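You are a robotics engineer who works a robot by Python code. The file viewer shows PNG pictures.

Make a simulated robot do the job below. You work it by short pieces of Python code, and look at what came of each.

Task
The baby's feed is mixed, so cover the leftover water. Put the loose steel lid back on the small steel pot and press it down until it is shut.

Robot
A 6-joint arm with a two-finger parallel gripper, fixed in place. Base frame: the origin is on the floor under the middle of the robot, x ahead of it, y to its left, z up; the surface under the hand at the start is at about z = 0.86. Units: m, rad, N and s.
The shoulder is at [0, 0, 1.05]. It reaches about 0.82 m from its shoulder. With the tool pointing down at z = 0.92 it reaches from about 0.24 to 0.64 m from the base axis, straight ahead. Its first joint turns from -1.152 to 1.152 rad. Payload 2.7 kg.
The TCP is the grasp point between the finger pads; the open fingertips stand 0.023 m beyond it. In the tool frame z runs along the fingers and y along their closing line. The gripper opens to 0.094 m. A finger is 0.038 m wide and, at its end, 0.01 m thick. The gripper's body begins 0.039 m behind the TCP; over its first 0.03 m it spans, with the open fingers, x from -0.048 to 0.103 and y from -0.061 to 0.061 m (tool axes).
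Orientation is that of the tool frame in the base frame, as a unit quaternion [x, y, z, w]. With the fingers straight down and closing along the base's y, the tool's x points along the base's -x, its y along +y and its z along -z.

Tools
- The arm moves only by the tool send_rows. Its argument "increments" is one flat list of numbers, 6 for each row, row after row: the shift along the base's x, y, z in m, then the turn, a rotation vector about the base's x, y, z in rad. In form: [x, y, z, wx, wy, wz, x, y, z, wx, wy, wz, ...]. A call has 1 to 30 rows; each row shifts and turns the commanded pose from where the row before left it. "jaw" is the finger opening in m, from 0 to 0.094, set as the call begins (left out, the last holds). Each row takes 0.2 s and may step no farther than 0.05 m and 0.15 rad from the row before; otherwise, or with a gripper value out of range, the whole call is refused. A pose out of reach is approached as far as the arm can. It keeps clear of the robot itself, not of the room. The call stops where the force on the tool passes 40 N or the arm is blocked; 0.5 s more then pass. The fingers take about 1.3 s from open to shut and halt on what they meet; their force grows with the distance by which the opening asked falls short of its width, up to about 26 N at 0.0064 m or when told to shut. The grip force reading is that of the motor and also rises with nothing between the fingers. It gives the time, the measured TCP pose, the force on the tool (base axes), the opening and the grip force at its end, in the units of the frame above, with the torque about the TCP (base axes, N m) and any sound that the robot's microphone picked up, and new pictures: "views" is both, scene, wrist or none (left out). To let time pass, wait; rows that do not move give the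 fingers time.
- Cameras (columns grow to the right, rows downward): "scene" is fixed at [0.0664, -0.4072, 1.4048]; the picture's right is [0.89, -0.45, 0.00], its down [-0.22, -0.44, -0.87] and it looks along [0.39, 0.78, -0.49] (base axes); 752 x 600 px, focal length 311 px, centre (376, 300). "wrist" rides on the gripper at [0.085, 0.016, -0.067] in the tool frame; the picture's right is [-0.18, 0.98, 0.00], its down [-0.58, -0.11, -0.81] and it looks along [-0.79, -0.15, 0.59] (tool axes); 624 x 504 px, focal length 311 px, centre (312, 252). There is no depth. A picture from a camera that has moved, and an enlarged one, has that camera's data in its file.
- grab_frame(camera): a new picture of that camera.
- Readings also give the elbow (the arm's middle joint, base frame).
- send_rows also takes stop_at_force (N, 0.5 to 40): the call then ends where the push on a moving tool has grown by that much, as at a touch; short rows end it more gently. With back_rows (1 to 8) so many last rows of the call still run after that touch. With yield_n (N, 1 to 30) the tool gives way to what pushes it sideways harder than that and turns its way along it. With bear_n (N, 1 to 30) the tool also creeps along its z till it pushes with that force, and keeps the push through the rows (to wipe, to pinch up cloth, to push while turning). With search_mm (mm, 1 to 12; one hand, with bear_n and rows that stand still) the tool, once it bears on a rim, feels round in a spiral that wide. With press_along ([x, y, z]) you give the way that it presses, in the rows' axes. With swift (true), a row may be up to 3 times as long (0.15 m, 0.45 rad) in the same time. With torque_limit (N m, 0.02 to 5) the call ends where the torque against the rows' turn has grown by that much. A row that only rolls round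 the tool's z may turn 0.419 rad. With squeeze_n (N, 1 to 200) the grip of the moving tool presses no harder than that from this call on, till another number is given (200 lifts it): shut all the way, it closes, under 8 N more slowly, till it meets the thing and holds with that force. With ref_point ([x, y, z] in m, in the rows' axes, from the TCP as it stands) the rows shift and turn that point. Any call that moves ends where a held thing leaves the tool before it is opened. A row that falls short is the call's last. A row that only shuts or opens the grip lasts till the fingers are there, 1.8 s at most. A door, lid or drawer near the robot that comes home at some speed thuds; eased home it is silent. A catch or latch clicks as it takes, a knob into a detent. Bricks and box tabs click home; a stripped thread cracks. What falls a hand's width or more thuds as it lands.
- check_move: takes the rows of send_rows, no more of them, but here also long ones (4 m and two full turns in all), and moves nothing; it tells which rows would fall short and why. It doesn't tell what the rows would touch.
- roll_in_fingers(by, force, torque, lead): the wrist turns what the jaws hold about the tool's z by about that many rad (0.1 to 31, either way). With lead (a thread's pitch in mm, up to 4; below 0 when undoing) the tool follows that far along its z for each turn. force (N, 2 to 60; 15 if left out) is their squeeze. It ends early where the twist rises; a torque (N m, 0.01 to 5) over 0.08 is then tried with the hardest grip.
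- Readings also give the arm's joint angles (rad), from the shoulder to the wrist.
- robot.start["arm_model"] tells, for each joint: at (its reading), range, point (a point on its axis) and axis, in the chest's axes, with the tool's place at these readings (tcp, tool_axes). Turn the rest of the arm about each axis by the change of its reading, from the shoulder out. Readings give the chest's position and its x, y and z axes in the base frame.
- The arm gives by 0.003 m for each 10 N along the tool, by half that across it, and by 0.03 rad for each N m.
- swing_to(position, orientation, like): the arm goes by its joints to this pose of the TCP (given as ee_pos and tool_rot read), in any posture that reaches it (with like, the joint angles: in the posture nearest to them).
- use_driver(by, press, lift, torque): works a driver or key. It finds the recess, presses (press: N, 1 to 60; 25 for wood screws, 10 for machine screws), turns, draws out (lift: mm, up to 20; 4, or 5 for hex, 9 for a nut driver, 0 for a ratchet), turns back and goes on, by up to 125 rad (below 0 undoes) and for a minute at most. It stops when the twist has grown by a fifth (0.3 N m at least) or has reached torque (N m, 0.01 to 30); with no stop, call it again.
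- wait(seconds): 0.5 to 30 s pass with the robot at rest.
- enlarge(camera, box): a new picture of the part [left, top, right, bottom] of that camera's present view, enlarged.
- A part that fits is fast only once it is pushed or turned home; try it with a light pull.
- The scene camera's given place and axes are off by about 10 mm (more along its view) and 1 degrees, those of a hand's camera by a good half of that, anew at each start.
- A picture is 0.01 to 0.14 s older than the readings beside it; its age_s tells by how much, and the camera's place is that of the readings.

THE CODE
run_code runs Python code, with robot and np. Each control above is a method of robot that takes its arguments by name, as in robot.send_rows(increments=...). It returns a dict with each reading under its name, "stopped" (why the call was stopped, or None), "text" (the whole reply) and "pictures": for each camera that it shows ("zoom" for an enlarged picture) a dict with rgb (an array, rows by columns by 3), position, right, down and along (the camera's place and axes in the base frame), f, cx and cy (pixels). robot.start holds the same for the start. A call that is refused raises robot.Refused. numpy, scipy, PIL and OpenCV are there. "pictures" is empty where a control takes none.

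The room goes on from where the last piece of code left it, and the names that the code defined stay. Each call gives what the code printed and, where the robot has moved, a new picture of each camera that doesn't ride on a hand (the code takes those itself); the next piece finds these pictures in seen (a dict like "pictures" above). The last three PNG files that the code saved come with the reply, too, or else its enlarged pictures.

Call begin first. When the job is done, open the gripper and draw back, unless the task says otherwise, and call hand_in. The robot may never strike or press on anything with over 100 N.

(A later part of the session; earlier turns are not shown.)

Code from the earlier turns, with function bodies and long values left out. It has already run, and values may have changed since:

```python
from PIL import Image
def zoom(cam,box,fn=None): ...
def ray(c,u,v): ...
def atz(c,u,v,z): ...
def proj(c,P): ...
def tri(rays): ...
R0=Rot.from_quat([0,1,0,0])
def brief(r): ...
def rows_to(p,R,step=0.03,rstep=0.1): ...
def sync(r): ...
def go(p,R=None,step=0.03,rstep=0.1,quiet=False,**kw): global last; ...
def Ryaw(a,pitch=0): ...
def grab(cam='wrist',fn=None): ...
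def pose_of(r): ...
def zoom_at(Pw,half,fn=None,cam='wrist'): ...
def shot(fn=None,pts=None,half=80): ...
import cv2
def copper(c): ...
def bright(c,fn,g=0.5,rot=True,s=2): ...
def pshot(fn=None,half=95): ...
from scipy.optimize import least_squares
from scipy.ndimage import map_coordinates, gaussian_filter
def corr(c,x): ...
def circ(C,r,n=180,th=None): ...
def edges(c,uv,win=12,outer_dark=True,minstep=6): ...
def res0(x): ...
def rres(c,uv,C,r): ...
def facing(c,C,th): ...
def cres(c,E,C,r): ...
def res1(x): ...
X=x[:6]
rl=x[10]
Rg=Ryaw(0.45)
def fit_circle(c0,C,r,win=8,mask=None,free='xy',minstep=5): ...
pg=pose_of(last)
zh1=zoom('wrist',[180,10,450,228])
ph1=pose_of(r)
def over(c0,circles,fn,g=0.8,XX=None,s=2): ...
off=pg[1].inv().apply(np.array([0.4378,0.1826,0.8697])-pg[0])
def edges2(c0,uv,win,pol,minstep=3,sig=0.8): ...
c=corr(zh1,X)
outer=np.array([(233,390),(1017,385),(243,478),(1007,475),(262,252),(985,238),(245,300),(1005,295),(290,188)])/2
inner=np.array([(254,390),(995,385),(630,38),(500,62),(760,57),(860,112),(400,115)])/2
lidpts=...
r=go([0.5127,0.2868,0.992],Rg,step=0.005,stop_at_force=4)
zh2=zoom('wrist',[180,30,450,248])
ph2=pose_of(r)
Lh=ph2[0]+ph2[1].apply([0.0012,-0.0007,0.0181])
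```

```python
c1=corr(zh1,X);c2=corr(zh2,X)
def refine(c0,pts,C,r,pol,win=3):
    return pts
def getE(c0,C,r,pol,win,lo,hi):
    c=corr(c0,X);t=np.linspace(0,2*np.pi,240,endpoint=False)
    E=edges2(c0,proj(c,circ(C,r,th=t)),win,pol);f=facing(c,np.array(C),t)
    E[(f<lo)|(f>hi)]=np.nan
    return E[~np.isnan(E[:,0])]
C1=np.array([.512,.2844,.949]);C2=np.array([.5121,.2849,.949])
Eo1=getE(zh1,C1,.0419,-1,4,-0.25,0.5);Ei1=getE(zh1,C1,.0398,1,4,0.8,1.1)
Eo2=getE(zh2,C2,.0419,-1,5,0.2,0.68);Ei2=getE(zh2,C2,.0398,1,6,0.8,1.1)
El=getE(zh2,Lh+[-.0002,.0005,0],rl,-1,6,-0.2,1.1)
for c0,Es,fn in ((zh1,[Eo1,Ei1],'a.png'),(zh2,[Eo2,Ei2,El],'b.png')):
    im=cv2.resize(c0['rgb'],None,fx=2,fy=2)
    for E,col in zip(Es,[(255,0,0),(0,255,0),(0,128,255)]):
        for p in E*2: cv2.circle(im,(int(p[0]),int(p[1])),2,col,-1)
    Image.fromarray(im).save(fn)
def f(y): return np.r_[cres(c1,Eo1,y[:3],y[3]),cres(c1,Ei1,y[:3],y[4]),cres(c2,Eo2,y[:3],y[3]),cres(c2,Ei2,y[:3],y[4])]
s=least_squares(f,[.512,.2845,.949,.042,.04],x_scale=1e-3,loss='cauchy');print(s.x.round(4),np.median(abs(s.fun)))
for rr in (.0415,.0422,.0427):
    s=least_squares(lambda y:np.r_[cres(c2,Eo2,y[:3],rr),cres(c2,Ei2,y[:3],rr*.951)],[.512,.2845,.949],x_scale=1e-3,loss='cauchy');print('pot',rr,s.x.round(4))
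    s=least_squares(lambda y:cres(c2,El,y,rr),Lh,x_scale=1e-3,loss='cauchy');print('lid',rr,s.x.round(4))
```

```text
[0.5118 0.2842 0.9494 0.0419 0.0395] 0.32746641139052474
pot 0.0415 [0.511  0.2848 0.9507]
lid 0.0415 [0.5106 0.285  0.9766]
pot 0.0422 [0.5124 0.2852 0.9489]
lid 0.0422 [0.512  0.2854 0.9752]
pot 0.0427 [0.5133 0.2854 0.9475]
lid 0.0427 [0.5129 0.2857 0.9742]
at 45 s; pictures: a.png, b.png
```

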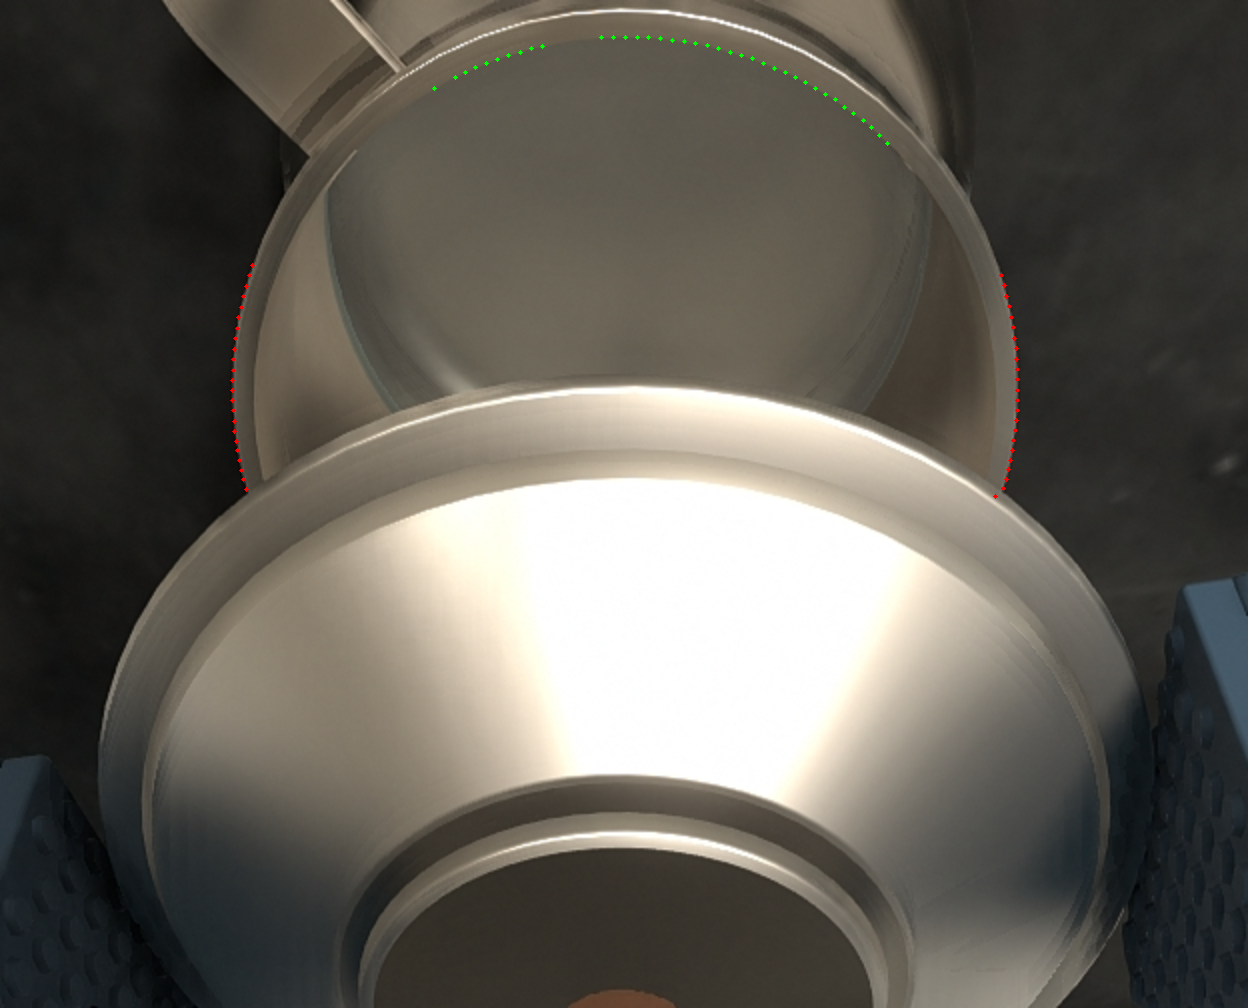

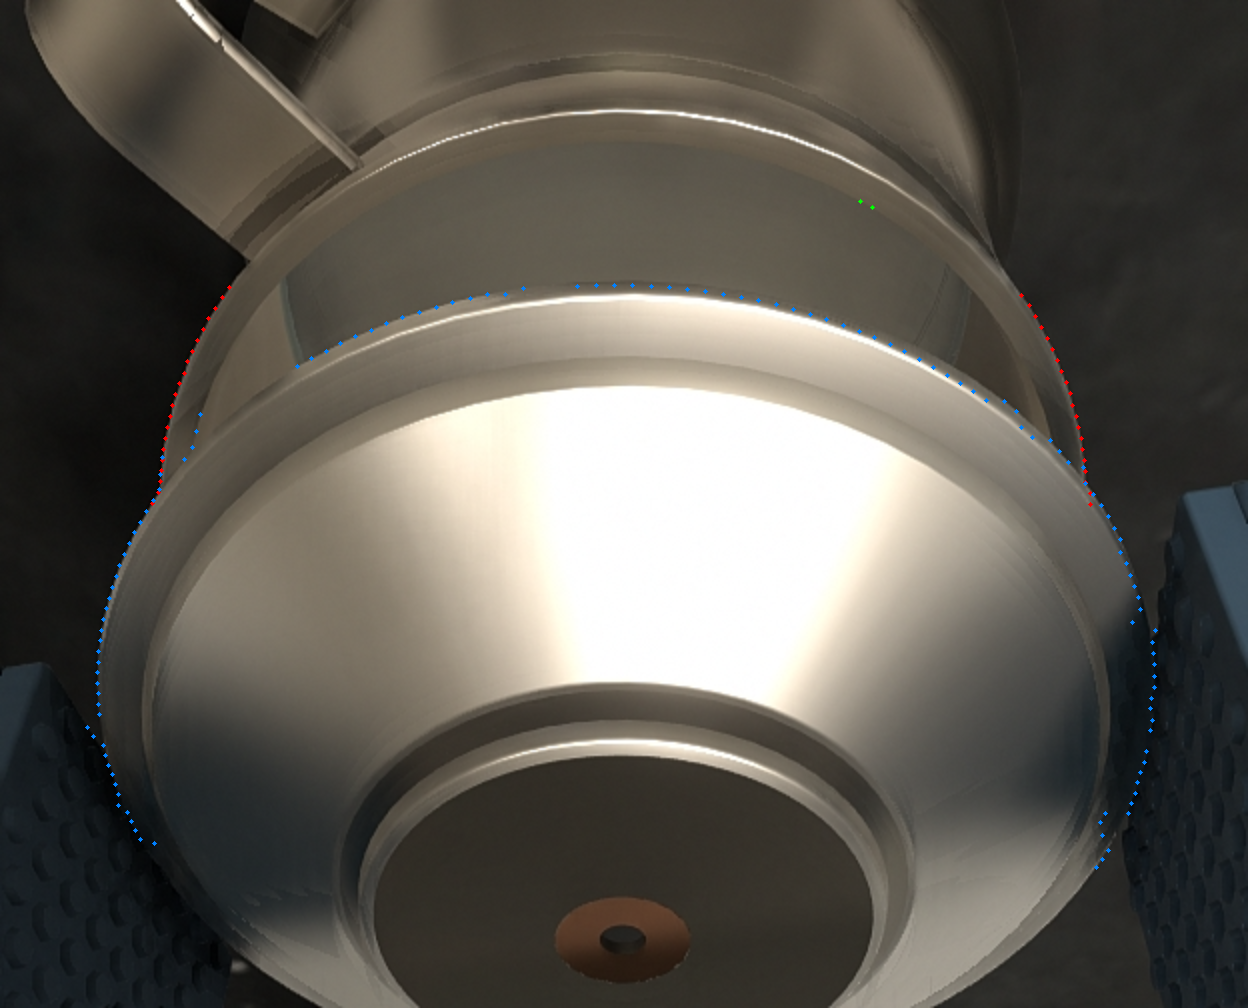

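```python
r=go([0.5120,0.2863,0.983],Rg,step=0.002,stop_at_force=3)
if not r['stopped']:
    r=go([0.5120,0.2863,0.967],Rg,step=0.0008,stop_at_force=3)
zh3=zoom('wrist',[180,50,450,268]);ph3=pose_of(r)
bright(zh3,'b.png',g=0.8,rot=False)
zs4=zoom('scene',[375,275,430,319],'c.png');
```

```text
{'stopped': None, 'time': 46.6, 'ee_pos': [0.5119, 0.2843, 0.9849], 'tool_rot': [-0.224, 0.975, -0.002, 0.002], 'wrist_force': [-0.3, 0.4, -0.3], 'moment': [-0.03, 0.02, 0.02], 'finger_gap': 0.0829, 'gripper_force': 15.4}
['joint angles: [-0.593, 0.909, 0.0, 0.967, -0.003, 1.264, 0.143]', "joints allow a turn about the tool's z of: [2.793, -3.142]"]
{'stopped': "stopped in row 21: the force on the tool changed by as much as was asked; the commanded pose now lies on the row's line, as far along as the tool got", 'time': 51.8, 'ee_pos': [0.5123, 0.2855, 0.9693], 'tool_rot': [-0.224, 0.975, -0.002, 0.003], 'wrist_force': [-0.3, 0.0, 0.8], 'moment': [-0.01, -0.01, 0.01], 'finger_gap': 0.0829, 'gripper_force': 15.8}
['joint angles: [-0.592, 0.925, 0.0, 0.983, -0.003, 1.23, 0.141]', "joints allow a turn about the tool's z of: [2.793, -3.142]", "stopped in row 21: the force on the tool changed by as much as was asked; the commanded pose now lies on the row's line, as far along as the tool got"]
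at 52 s; pictures: scene, b.png, c.png
```

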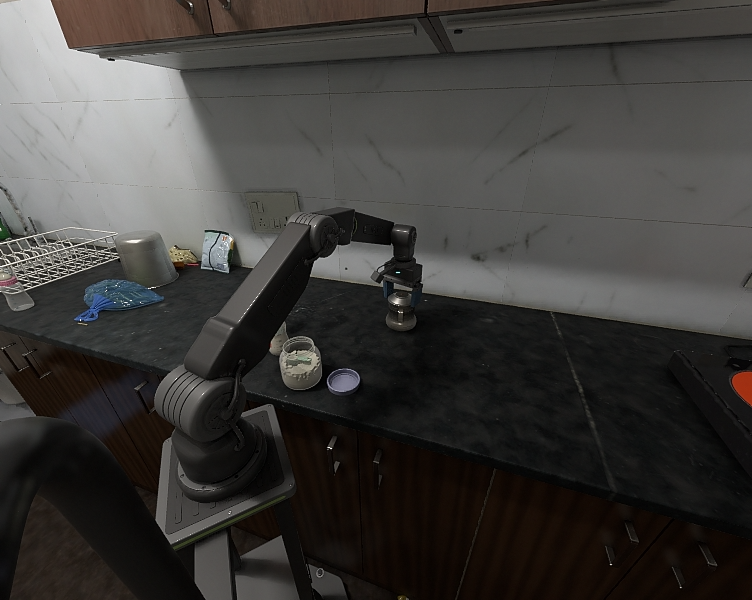

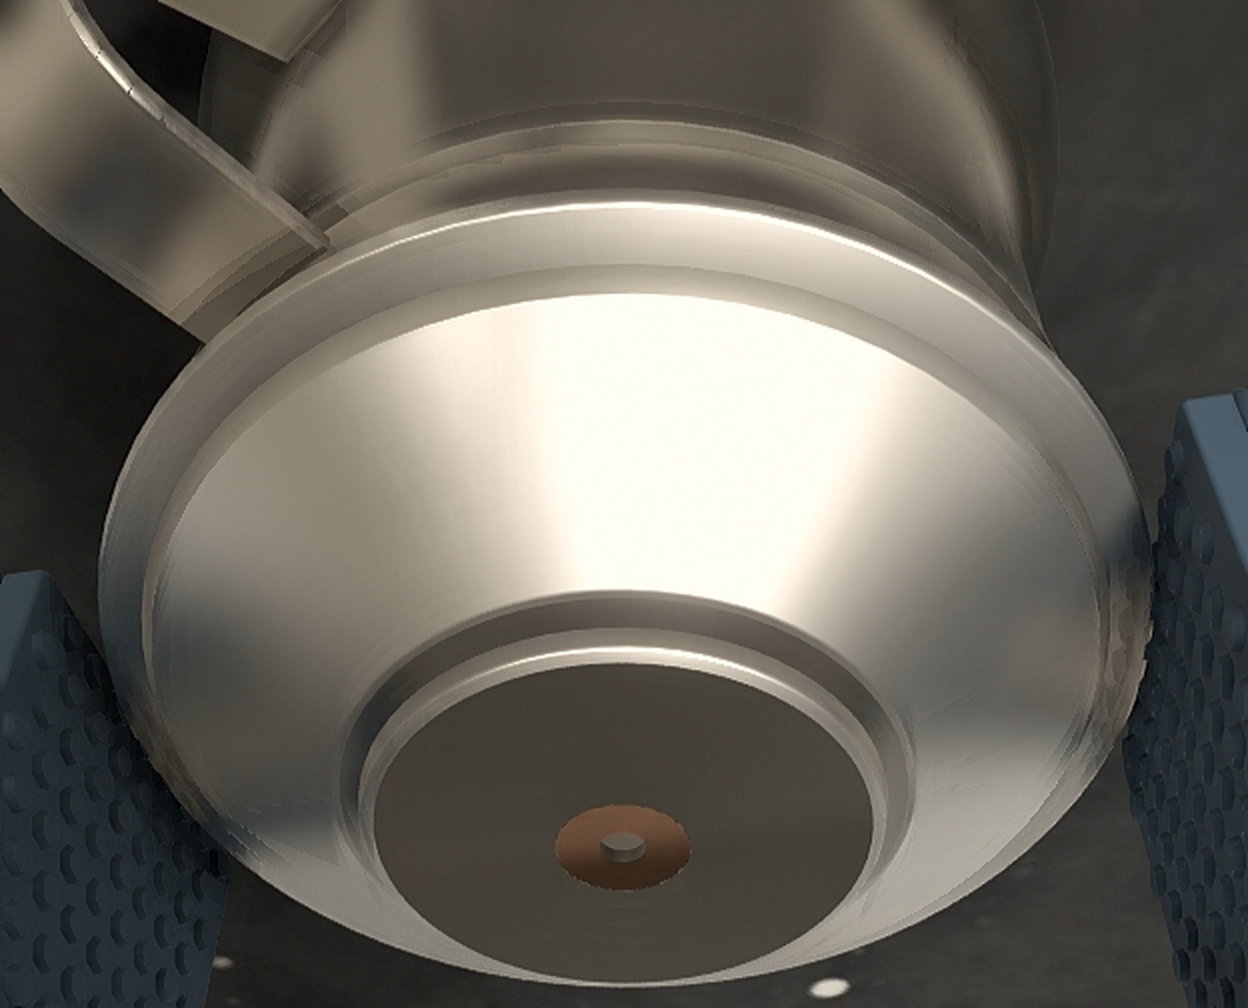

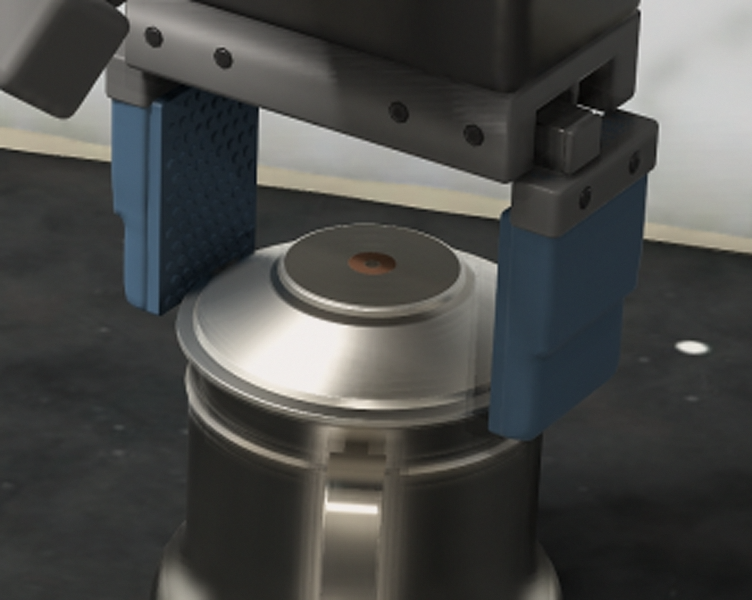

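```python
r=robot.send_rows(increments=[0.]*6*5,jaw=0.094);brief(r)
r=go([0.5123,0.2858,0.985],Rg,step=0.004,quiet=True)
r=go([0.5123,0.2858,1.012],Rg,step=0.01)
zs5=zoom('scene',[375,280,430,324],'a.png')
zw5=zoom('wrist',[190,30,440,232],'b.png');pw5=pose_of(r)
r=robot.send_rows(increments=[0.]*6*8,jaw=0.0,squeeze_n=20);brief(r);last=r
grab('wrist','c.png');
```

```text
{'stopped': None, 'time': 53.4, 'ee_pos': [0.5123, 0.2855, 0.9693], 'tool_rot': [-0.224, 0.975, -0.002, 0.003], 'wrist_force': [0.0, -1.1, -0.2], 'moment': [0.05, -0.02, 0.0], 'finger_gap': 0.094, 'gripper_force': 0.0}
['mean force: [0.04, -0.12, -0.06]', 'joint angles: [-0.592, 0.925, 0.0, 0.983, -0.003, 1.23, 0.141]', "joints allow a turn about the tool's z of: [2.793, -3.142]", 'heard: snap']
{'stopped': None, 'time': 55.9, 'ee_pos': [0.5132, 0.2853, 1.0117], 'tool_rot': [-0.225, 0.974, 0.001, -0.001], 'wrist_force': [-0.7, 0.5, -0.2], 'moment': [-0.02, -0.01, 0.0], 'finger_gap': 0.094, 'gripper_force': 0.2}
['joint angles: [-0.59, 0.894, 0.0, 0.902, 0.003, 1.347, 0.138]', "joints allow a turn about the tool's z of: [2.793, -3.142]"]
{'stopped': None, 'time': 61.0, 'ee_pos': [0.5132, 0.2853, 1.0115], 'tool_rot': [-0.225, 0.974, 0.001, -0.001], 'wrist_force': [1.1, -0.3, 0.2], 'moment': [0.04, 0.01, 0.0], 'finger_gap': 0.0, 'gripper_force': 20.7}
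['mean force: [0.17, 0.03, -0.05]', 'joint angles: [-0.59, 0.895, 0.0, 0.901, 0.003, 1.347, 0.138]', "joints allow a turn about the tool's z of: [2.793, -3.142]"]
at 61 s; pictures: scene, a.png, b.png, c.png
```

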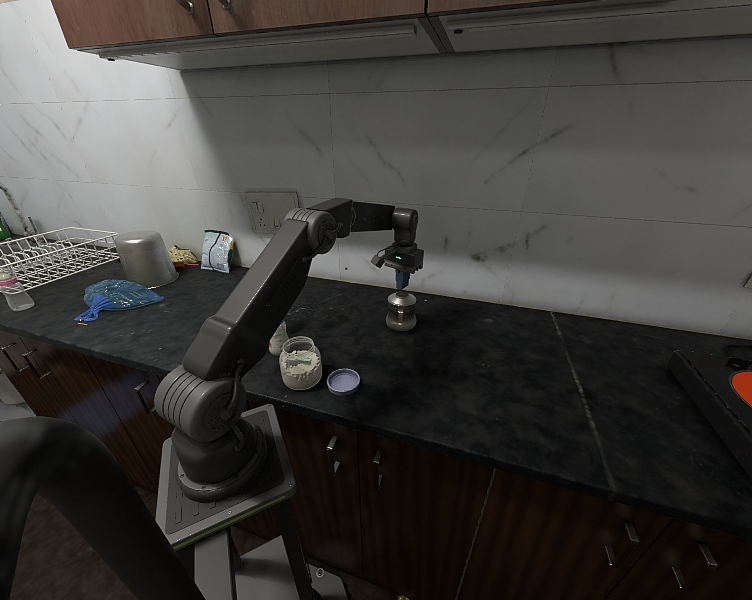

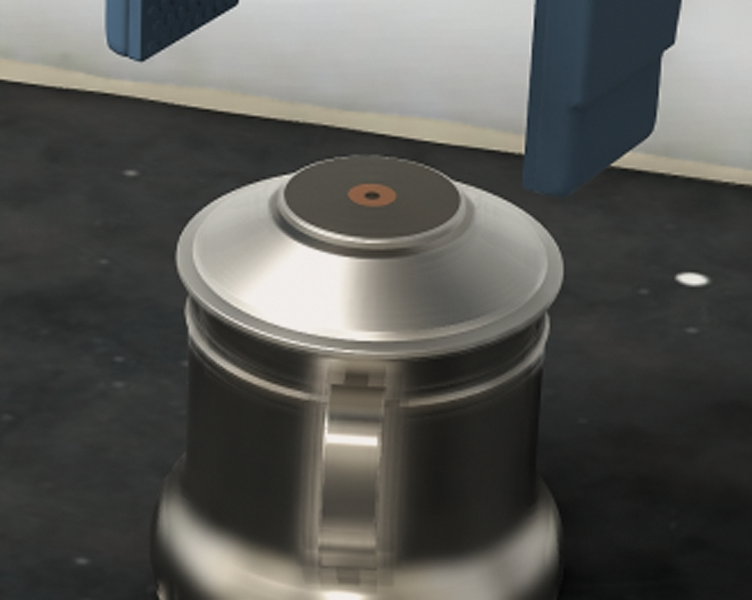

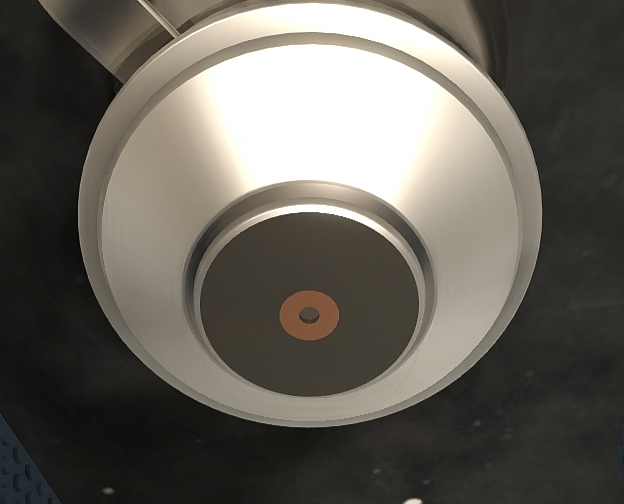

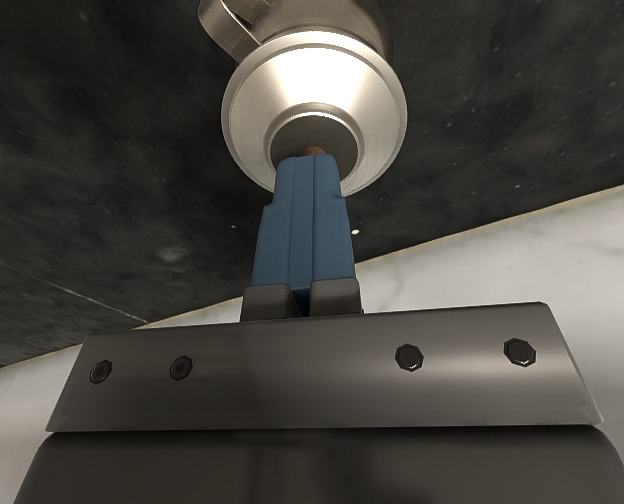

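```python
r=go([0.5118,0.2858,0.997],Rg,step=0.004,stop_at_force=3)
r=go([0.5118,0.2858,0.985],Rg,step=0.0008,stop_at_force=3)
zs6=zoom('scene',[375,280,430,324],'a.png')
for i in range(12):
    r=robot.send_rows(increments=[0,0,-0.001,0,0,0]+[0.]*18);last=r
    mf=[l for l in r['text'].split('\n') if l.startswith('mean') or 'heard' in l]
    print(i,r['ee_pos'],r['wrist_force'],r['moment'],mf,r['stopped'])
    if r['wrist_force'][2]>24 or r['stopped']: break
zs7=zoom('scene',[375,280,430,324],'b.png')
```

```text
{'stopped': None, 'time': 62.2, 'ee_pos': [0.5139, 0.2862, 0.9963], 'tool_rot': [-0.225, 0.974, 0.001, -0.001], 'wrist_force': [-0.5, -0.6, -0.4], 'moment': [-0.01, -0.01, -0.01], 'finger_gap': 0.0, 'gripper_force': 20.3}
['joint angles: [-0.59, 0.906, 0.0, 0.93, 0.003, 1.307, 0.138]', "joints allow a turn about the tool's z of: [2.793, -3.142]"]
{'stopped': "stopped in row 15: the force on the tool changed by as much as was asked; the commanded pose now lies on the row's line, as far along as the tool got", 'time': 66.1, 'ee_pos': [0.5131, 0.2848, 0.9878], 'tool_rot': [-0.225, 0.974, 0.001, -0.001], 'wrist_force': [0.5, 0.9, 1.0], 'moment': [-0.02, 0.03, 0.01], 'finger_gap': 0.0, 'gripper_force': 20.4}
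['joint angles: [-0.59, 0.913, 0.0, 0.946, 0.003, 1.285, 0.138]', "joints allow a turn about the tool's z of: [2.793, -3.142]", "stopped in row 15: the force on the tool changed by as much as was asked; the commanded pose now lies on the row's line, as far along as the tool got"]
0 [0.5131, 0.2848, 0.9878] [0.1, -0.4, 1.7] [0.01, -0.04, 0.04] ['mean force: [-0.48, -0.01, 2.47]'] None
1 [0.5131, 0.2848, 0.9877] [-0.2, -0.5, 3.6] [0.01, 0.01, -0.03] ['mean force: [-0.62, -0.14, 4.55]'] None
2 [0.5131, 0.2848, 0.9877] [-1.8, -0.2, 5.9] [-0.03, -0.03, -0.01] ['mean force: [-0.97, -0.32, 5.77]'] None
3 [0.5131, 0.2848, 0.9877] [-1.4, -0.6, 7.3] [-0.03, 0.05, 0.01] ['mean force: [-1.04, 0.06, 7.65]'] None
4 [0.5131, 0.2849, 0.9877] [-2.0, -0.5, 9.6] [-0.06, 0.07, -0.04] ['mean force: [-1.56, -0.31, 9.33]'] None
5 [0.5131, 0.2849, 0.9877] [0.9, -1.0, 10.4] [-0.09, 0.05, 0.0] ['mean force: [0.15, -1.08, 10.23]'] None
6 [0.5131, 0.2849, 0.9877] [-2.4, -0.5, 12.3] [-0.07, 0.11, -0.01] ['mean force: [-1.85, -0.85, 12.83]'] None
7 [0.5132, 0.2849, 0.9877] [-2.1, -0.9, 14.0] [-0.1, 0.14, 0.0] ['mean force: [-2.35, -1.06, 14.58]'] None
8 [0.5131, 0.285, 0.9877] [-0.8, -1.7, 15.0] [-0.11, 0.12, -0.01] ['mean force: [-0.87, -1.32, 15.48]'] None
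9 [0.5131, 0.285, 0.9877] [-1.8, -1.1, 18.1] [-0.1, 0.22, 0.0] ['mean force: [-0.93, -1.79, 17.5]'] None
10 [0.5131, 0.285, 0.9877] [-0.6, -1.4, 18.4] [-0.11, 0.23, -0.01] ['mean force: [-0.82, -1.61, 19.46]'] None
11 [0.5131, 0.285, 0.9877] [-1.7, -1.4, 21.0] [-0.11, 0.23, 0.02] ['mean force: [-1.09, -2.12, 20.82]'] None
at 78 s; pictures: scene, a.png, b.png
```

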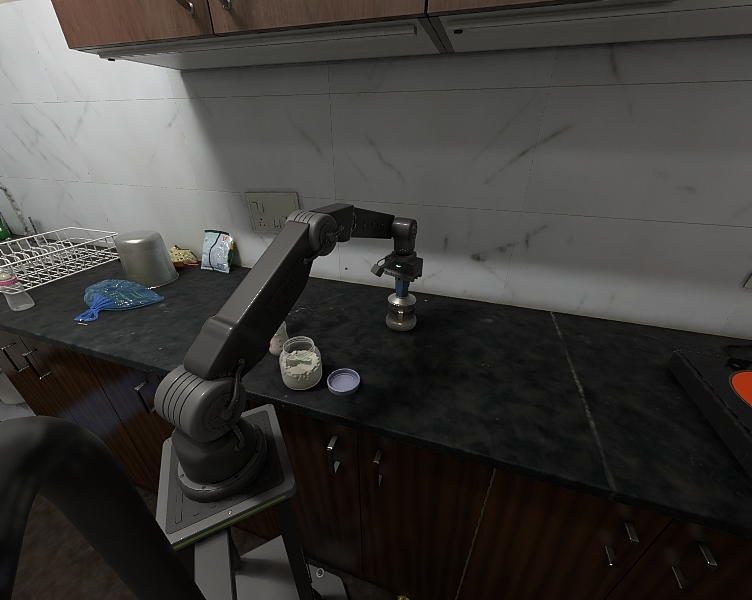

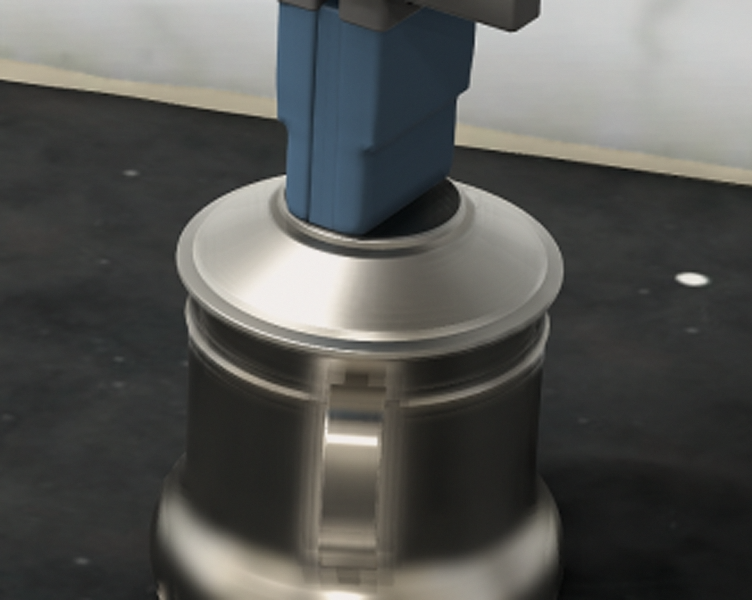

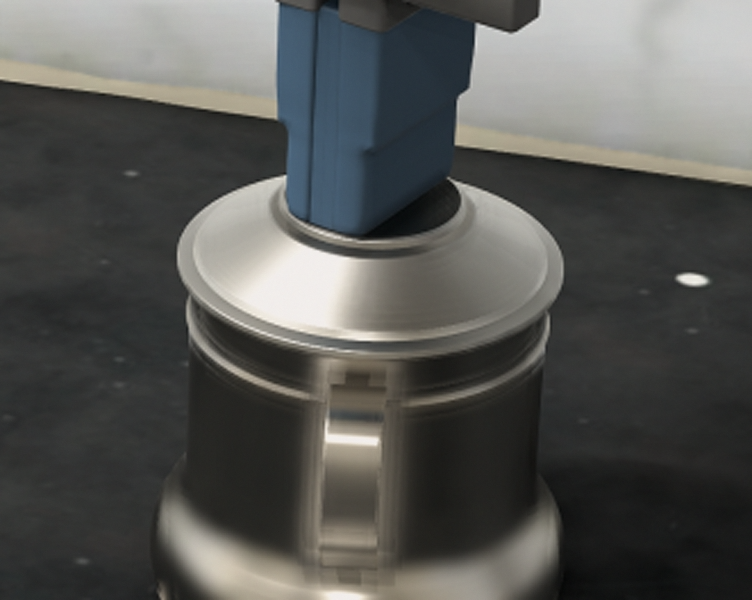

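```python
for i in range(3):
    r=robot.send_rows(increments=[0,0,-0.002,0,0,0]+[0.]*24);last=r
    mf=[l for l in r['text'].split('\n') if l.startswith('mean') or 'heard' in l]
    print(i,r['ee_pos'],r['wrist_force'],r['moment'],mf,r['stopped'])
    if r['wrist_force'][2]>30 or r['stopped']: break
r=robot.send_rows(increments=[0,0,0.004,0,0,0]*10);brief(r);sync(r)
r=go([0.5125,0.2855,1.04],Rg,step=0.01)
r=robot.send_rows(increments=[0.]*6*6,jaw=0.094);brief(r);last=r
zs8=zoom('scene',[375,280,430,324],'a.png')
Rs=Ryaw(1.1,-0.35)
pv=np.array([0.5125,0.2855,0])-0.115*np.array([np.cos(1.1),np.sin(1.1),0])
print(pv,robot.check_move(increments=[float(x) for x in rows_to(pv+[0,0,0.93],Rs)])['text'])
```

```text
0 [0.5131, 0.285, 0.9877] [-1.6, -1.4, 22.4] [-0.14, 0.23, 0.0] ['mean force: [-1.74, -2.25, 22.46]'] None
1 [0.5132, 0.2851, 0.9877] [-2.5, -2.6, 25.7] [-0.2, 0.32, -0.01] ['mean force: [-2.05, -2.18, 25.68]'] None
2 [0.5132, 0.2851, 0.9877] [-3.1, -2.1, 29.2] [-0.21, 0.35, 0.01] ['mean force: [-2.75, -2.64, 28.95]'] None
{'stopped': None, 'time': 83.5, 'ee_pos': [0.5125, 0.2865, 1.0104], 'tool_rot': [-0.225, 0.974, 0.001, -0.001], 'wrist_force': [-0.3, 0.1, 0.2], 'moment': [0.01, -0.05, 0.03], 'finger_gap': 0.0, 'gripper_force': 20.1}
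['joint angles: [-0.592, 0.89, 0.0, 0.915, 0.003, 1.337, 0.138]', "joints allow a turn about the tool's z of: [2.793, -3.142]"]
{'stopped': None, 'time': 84.6, 'ee_pos': [0.5123, 0.2847, 1.0392], 'tool_rot': [-0.22, 0.975, 0.002, -0.001], 'wrist_force': [-0.7, 0.4, -1.0], 'moment': [0.0, 0.0, 0.0], 'finger_gap': 0.0, 'gripper_force': 20.5}
['joint angles: [-0.59, 0.874, 0.0, 0.852, 0.003, 1.417, 0.147]', "joints allow a turn about the tool's z of: [2.793, -3.142]"]
{'stopped': None, 'time': 87.4, 'ee_pos': [0.5124, 0.2845, 1.0392], 'tool_rot': [-0.22, 0.975, 0.002, -0.001], 'wrist_force': [0.1, -1.0, 0.2], 'moment': [0.01, -0.01, -0.02], 'finger_gap': 0.0942, 'gripper_force': 0.0}
['mean force: [-0.01, 0.07, 0.03]', 'joint angles: [-0.588, 0.874, 0.0, 0.85, 0.003, 1.417, 0.145]', "joints allow a turn about the tool's z of: [2.793, -3.142]"]
[0.46033645 0.18301115 0.        ] every row is in reach
at 87 s; pictures: scene, a.png
```

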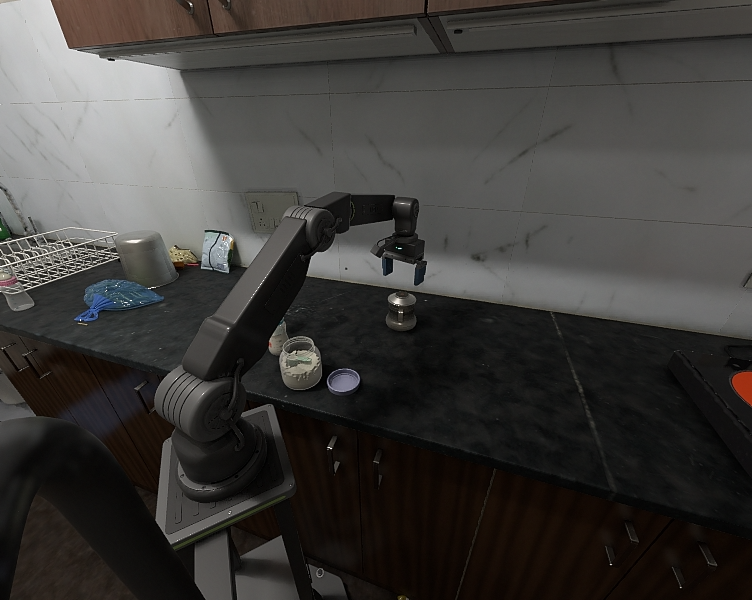

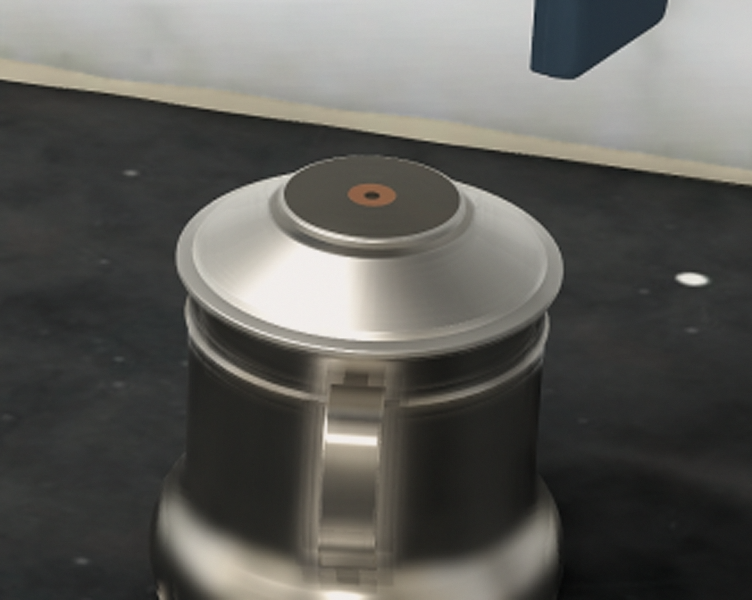

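```python
Rs=Ryaw(1.3,-0.55)
pv=np.array([0.5125,0.2855,0])-0.135*np.array([np.cos(1.3),np.sin(1.3),0])
go(pv+[0,0,1.04],Ryaw(0.8),quiet=True)
go(pv+[0,0,1.01],Rs,quiet=True)
r=go(pv+[0,0,0.936],Rs,step=0.01,stop_at_force=5)
c,z=zoom_at(np.array([.512,.285,.945]),75)
bright(z,'a.png',g=0.9,rot=True)
print(c['position'])
```

```text
{'stopped': None, 'time': 94.3, 'ee_pos': [0.4752, 0.155, 0.9356], 'tool_rot': [-0.58, 0.768, 0.166, 0.216], 'wrist_force': [-0.2, 0.0, -0.7], 'moment': [0.05, 0.01, 0.01], 'finger_gap': 0.0942, 'gripper_force': 0.0}
['joint angles: [-0.229, 0.639, 0.0, 1.627, 0.749, 0.742, -1.597]', "joints allow a turn about the tool's z of: [4.538, -1.396]"]
[0.4316 0.0578 0.947 ]
at 94 s; pictures: scene, a.png
```

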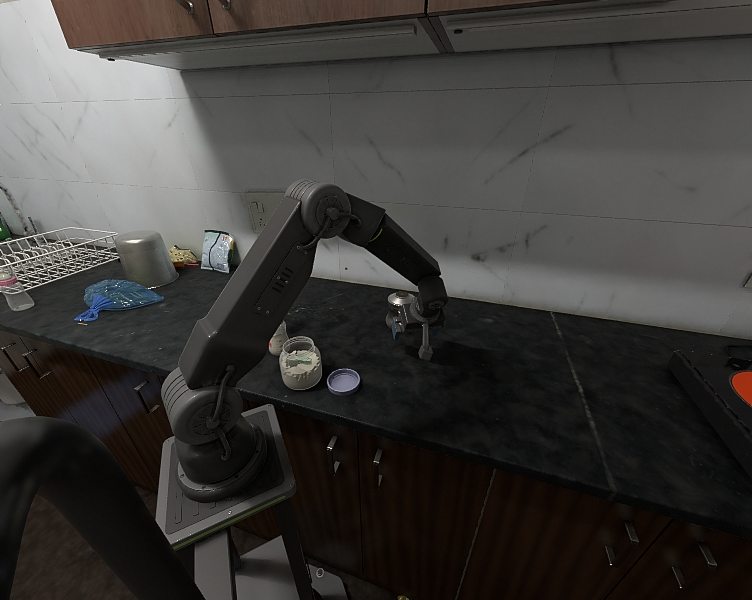

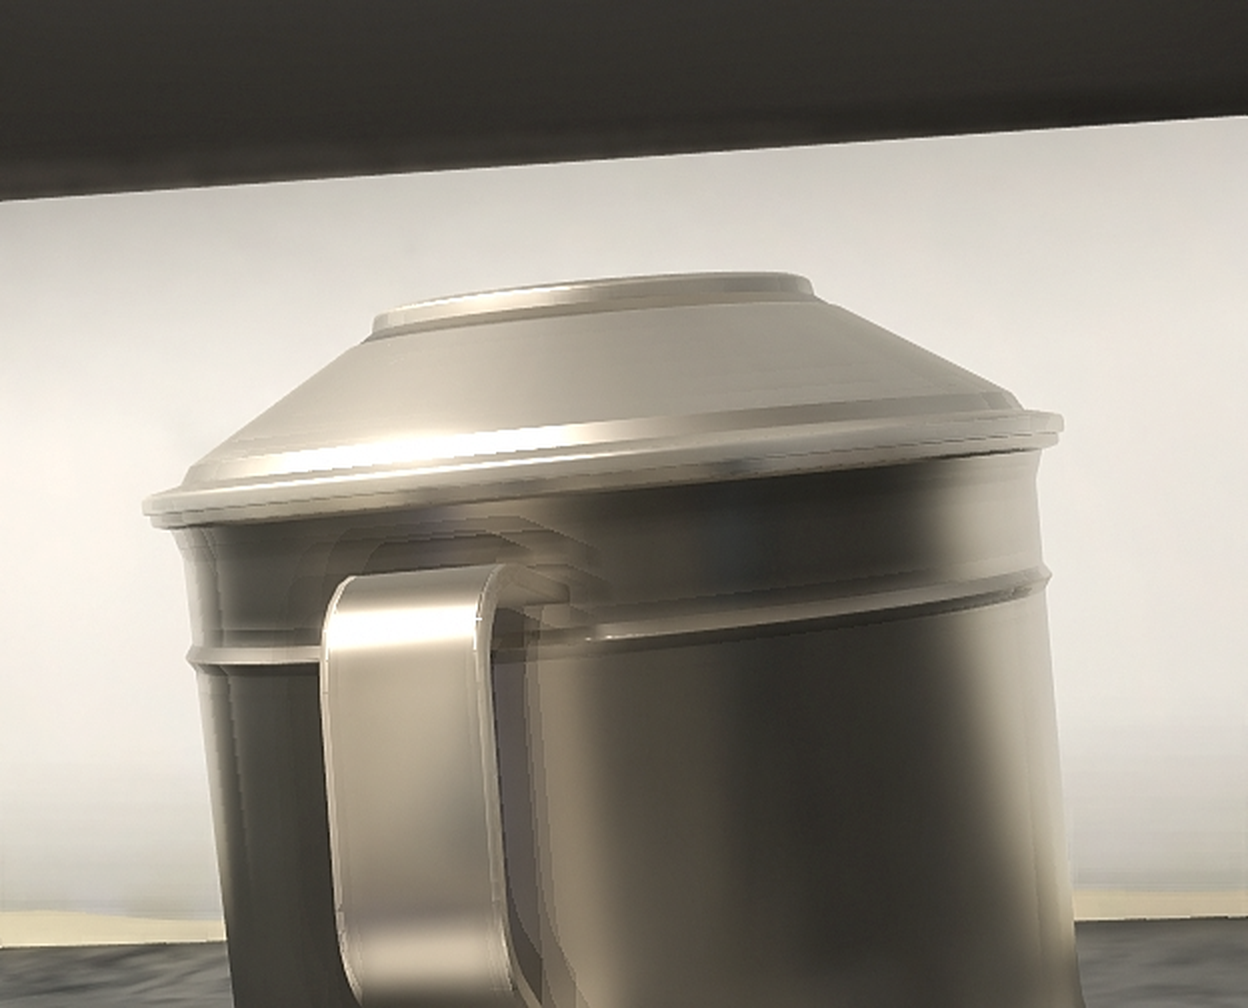

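```python
go(pv+[0,0,1.05],Rs,quiet=True)
go([0.38,0.17,1.15],Ryaw(0.3),quiet=True)
r=go([0.27,0.29,1.2],R0)
r=robot.wait(seconds=2);brief(r)
zoom('scene',[350,275,450,375],'a.png');zoom('scene',[240,285,380,405],'b.png');
```

```text
{'stopped': None, 'time': 100.1, 'ee_pos': [0.2708, 0.2899, 1.1991], 'tool_rot': [0.004, 1.0, 0.002, -0.002], 'wrist_force': [0.2, 0.3, -0.2], 'moment': [0.04, 0.01, 0.02], 'finger_gap': 0.0942, 'gripper_force': 0.0}
['joint angles: [-0.939, 0.138, 0.0, 1.494, 0.003, 1.51, 0.946]', "joints allow a turn about the tool's z of: [1.92, -3.84]"]
{'stopped': None, 'time': 102.1, 'ee_pos': [0.2711, 0.2896, 1.1989], 'tool_rot': [0.003, 1.0, 0.002, -0.003], 'wrist_force': [0.4, 0.0, -0.3], 'moment': [0.0, 0.03, 0.01], 'finger_gap': 0.0942, 'gripper_force': 0.0}
['mean force: [0.0, 0.14, 0.18]', 'joint angles: [-0.937, 0.138, 0.0, 1.494, 0.007, 1.51, 0.941]']
at 102 s; pictures: scene, a.png, b.png
```

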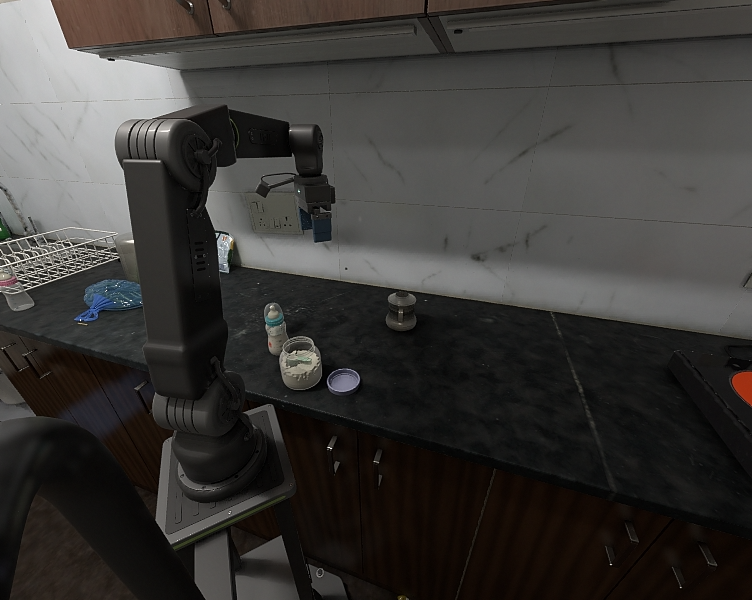

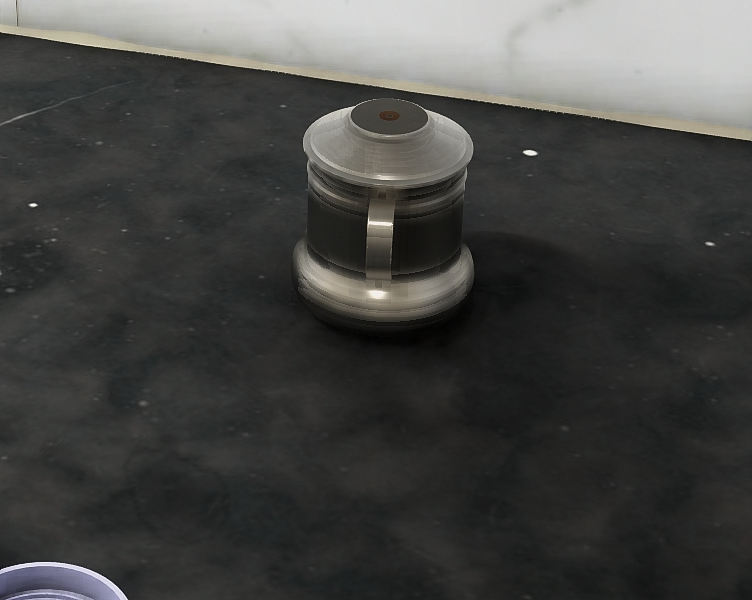

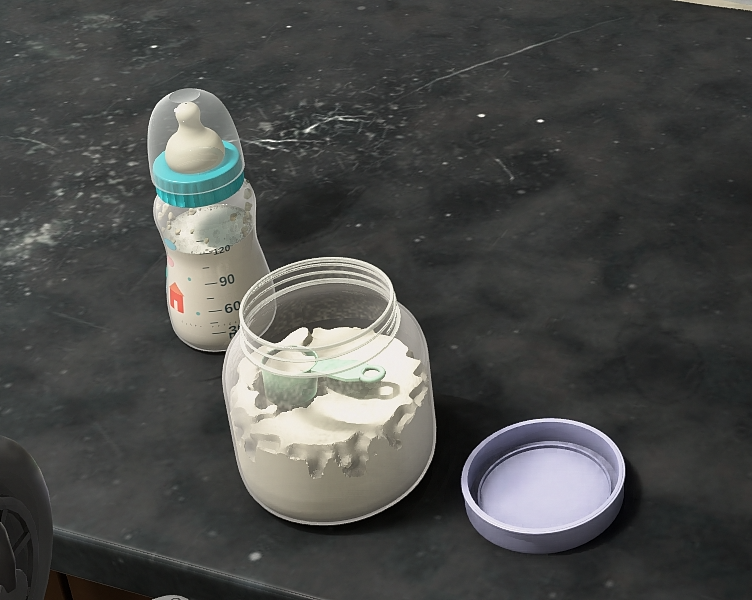

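Request:
hand_in()

```text
Handed in.
```

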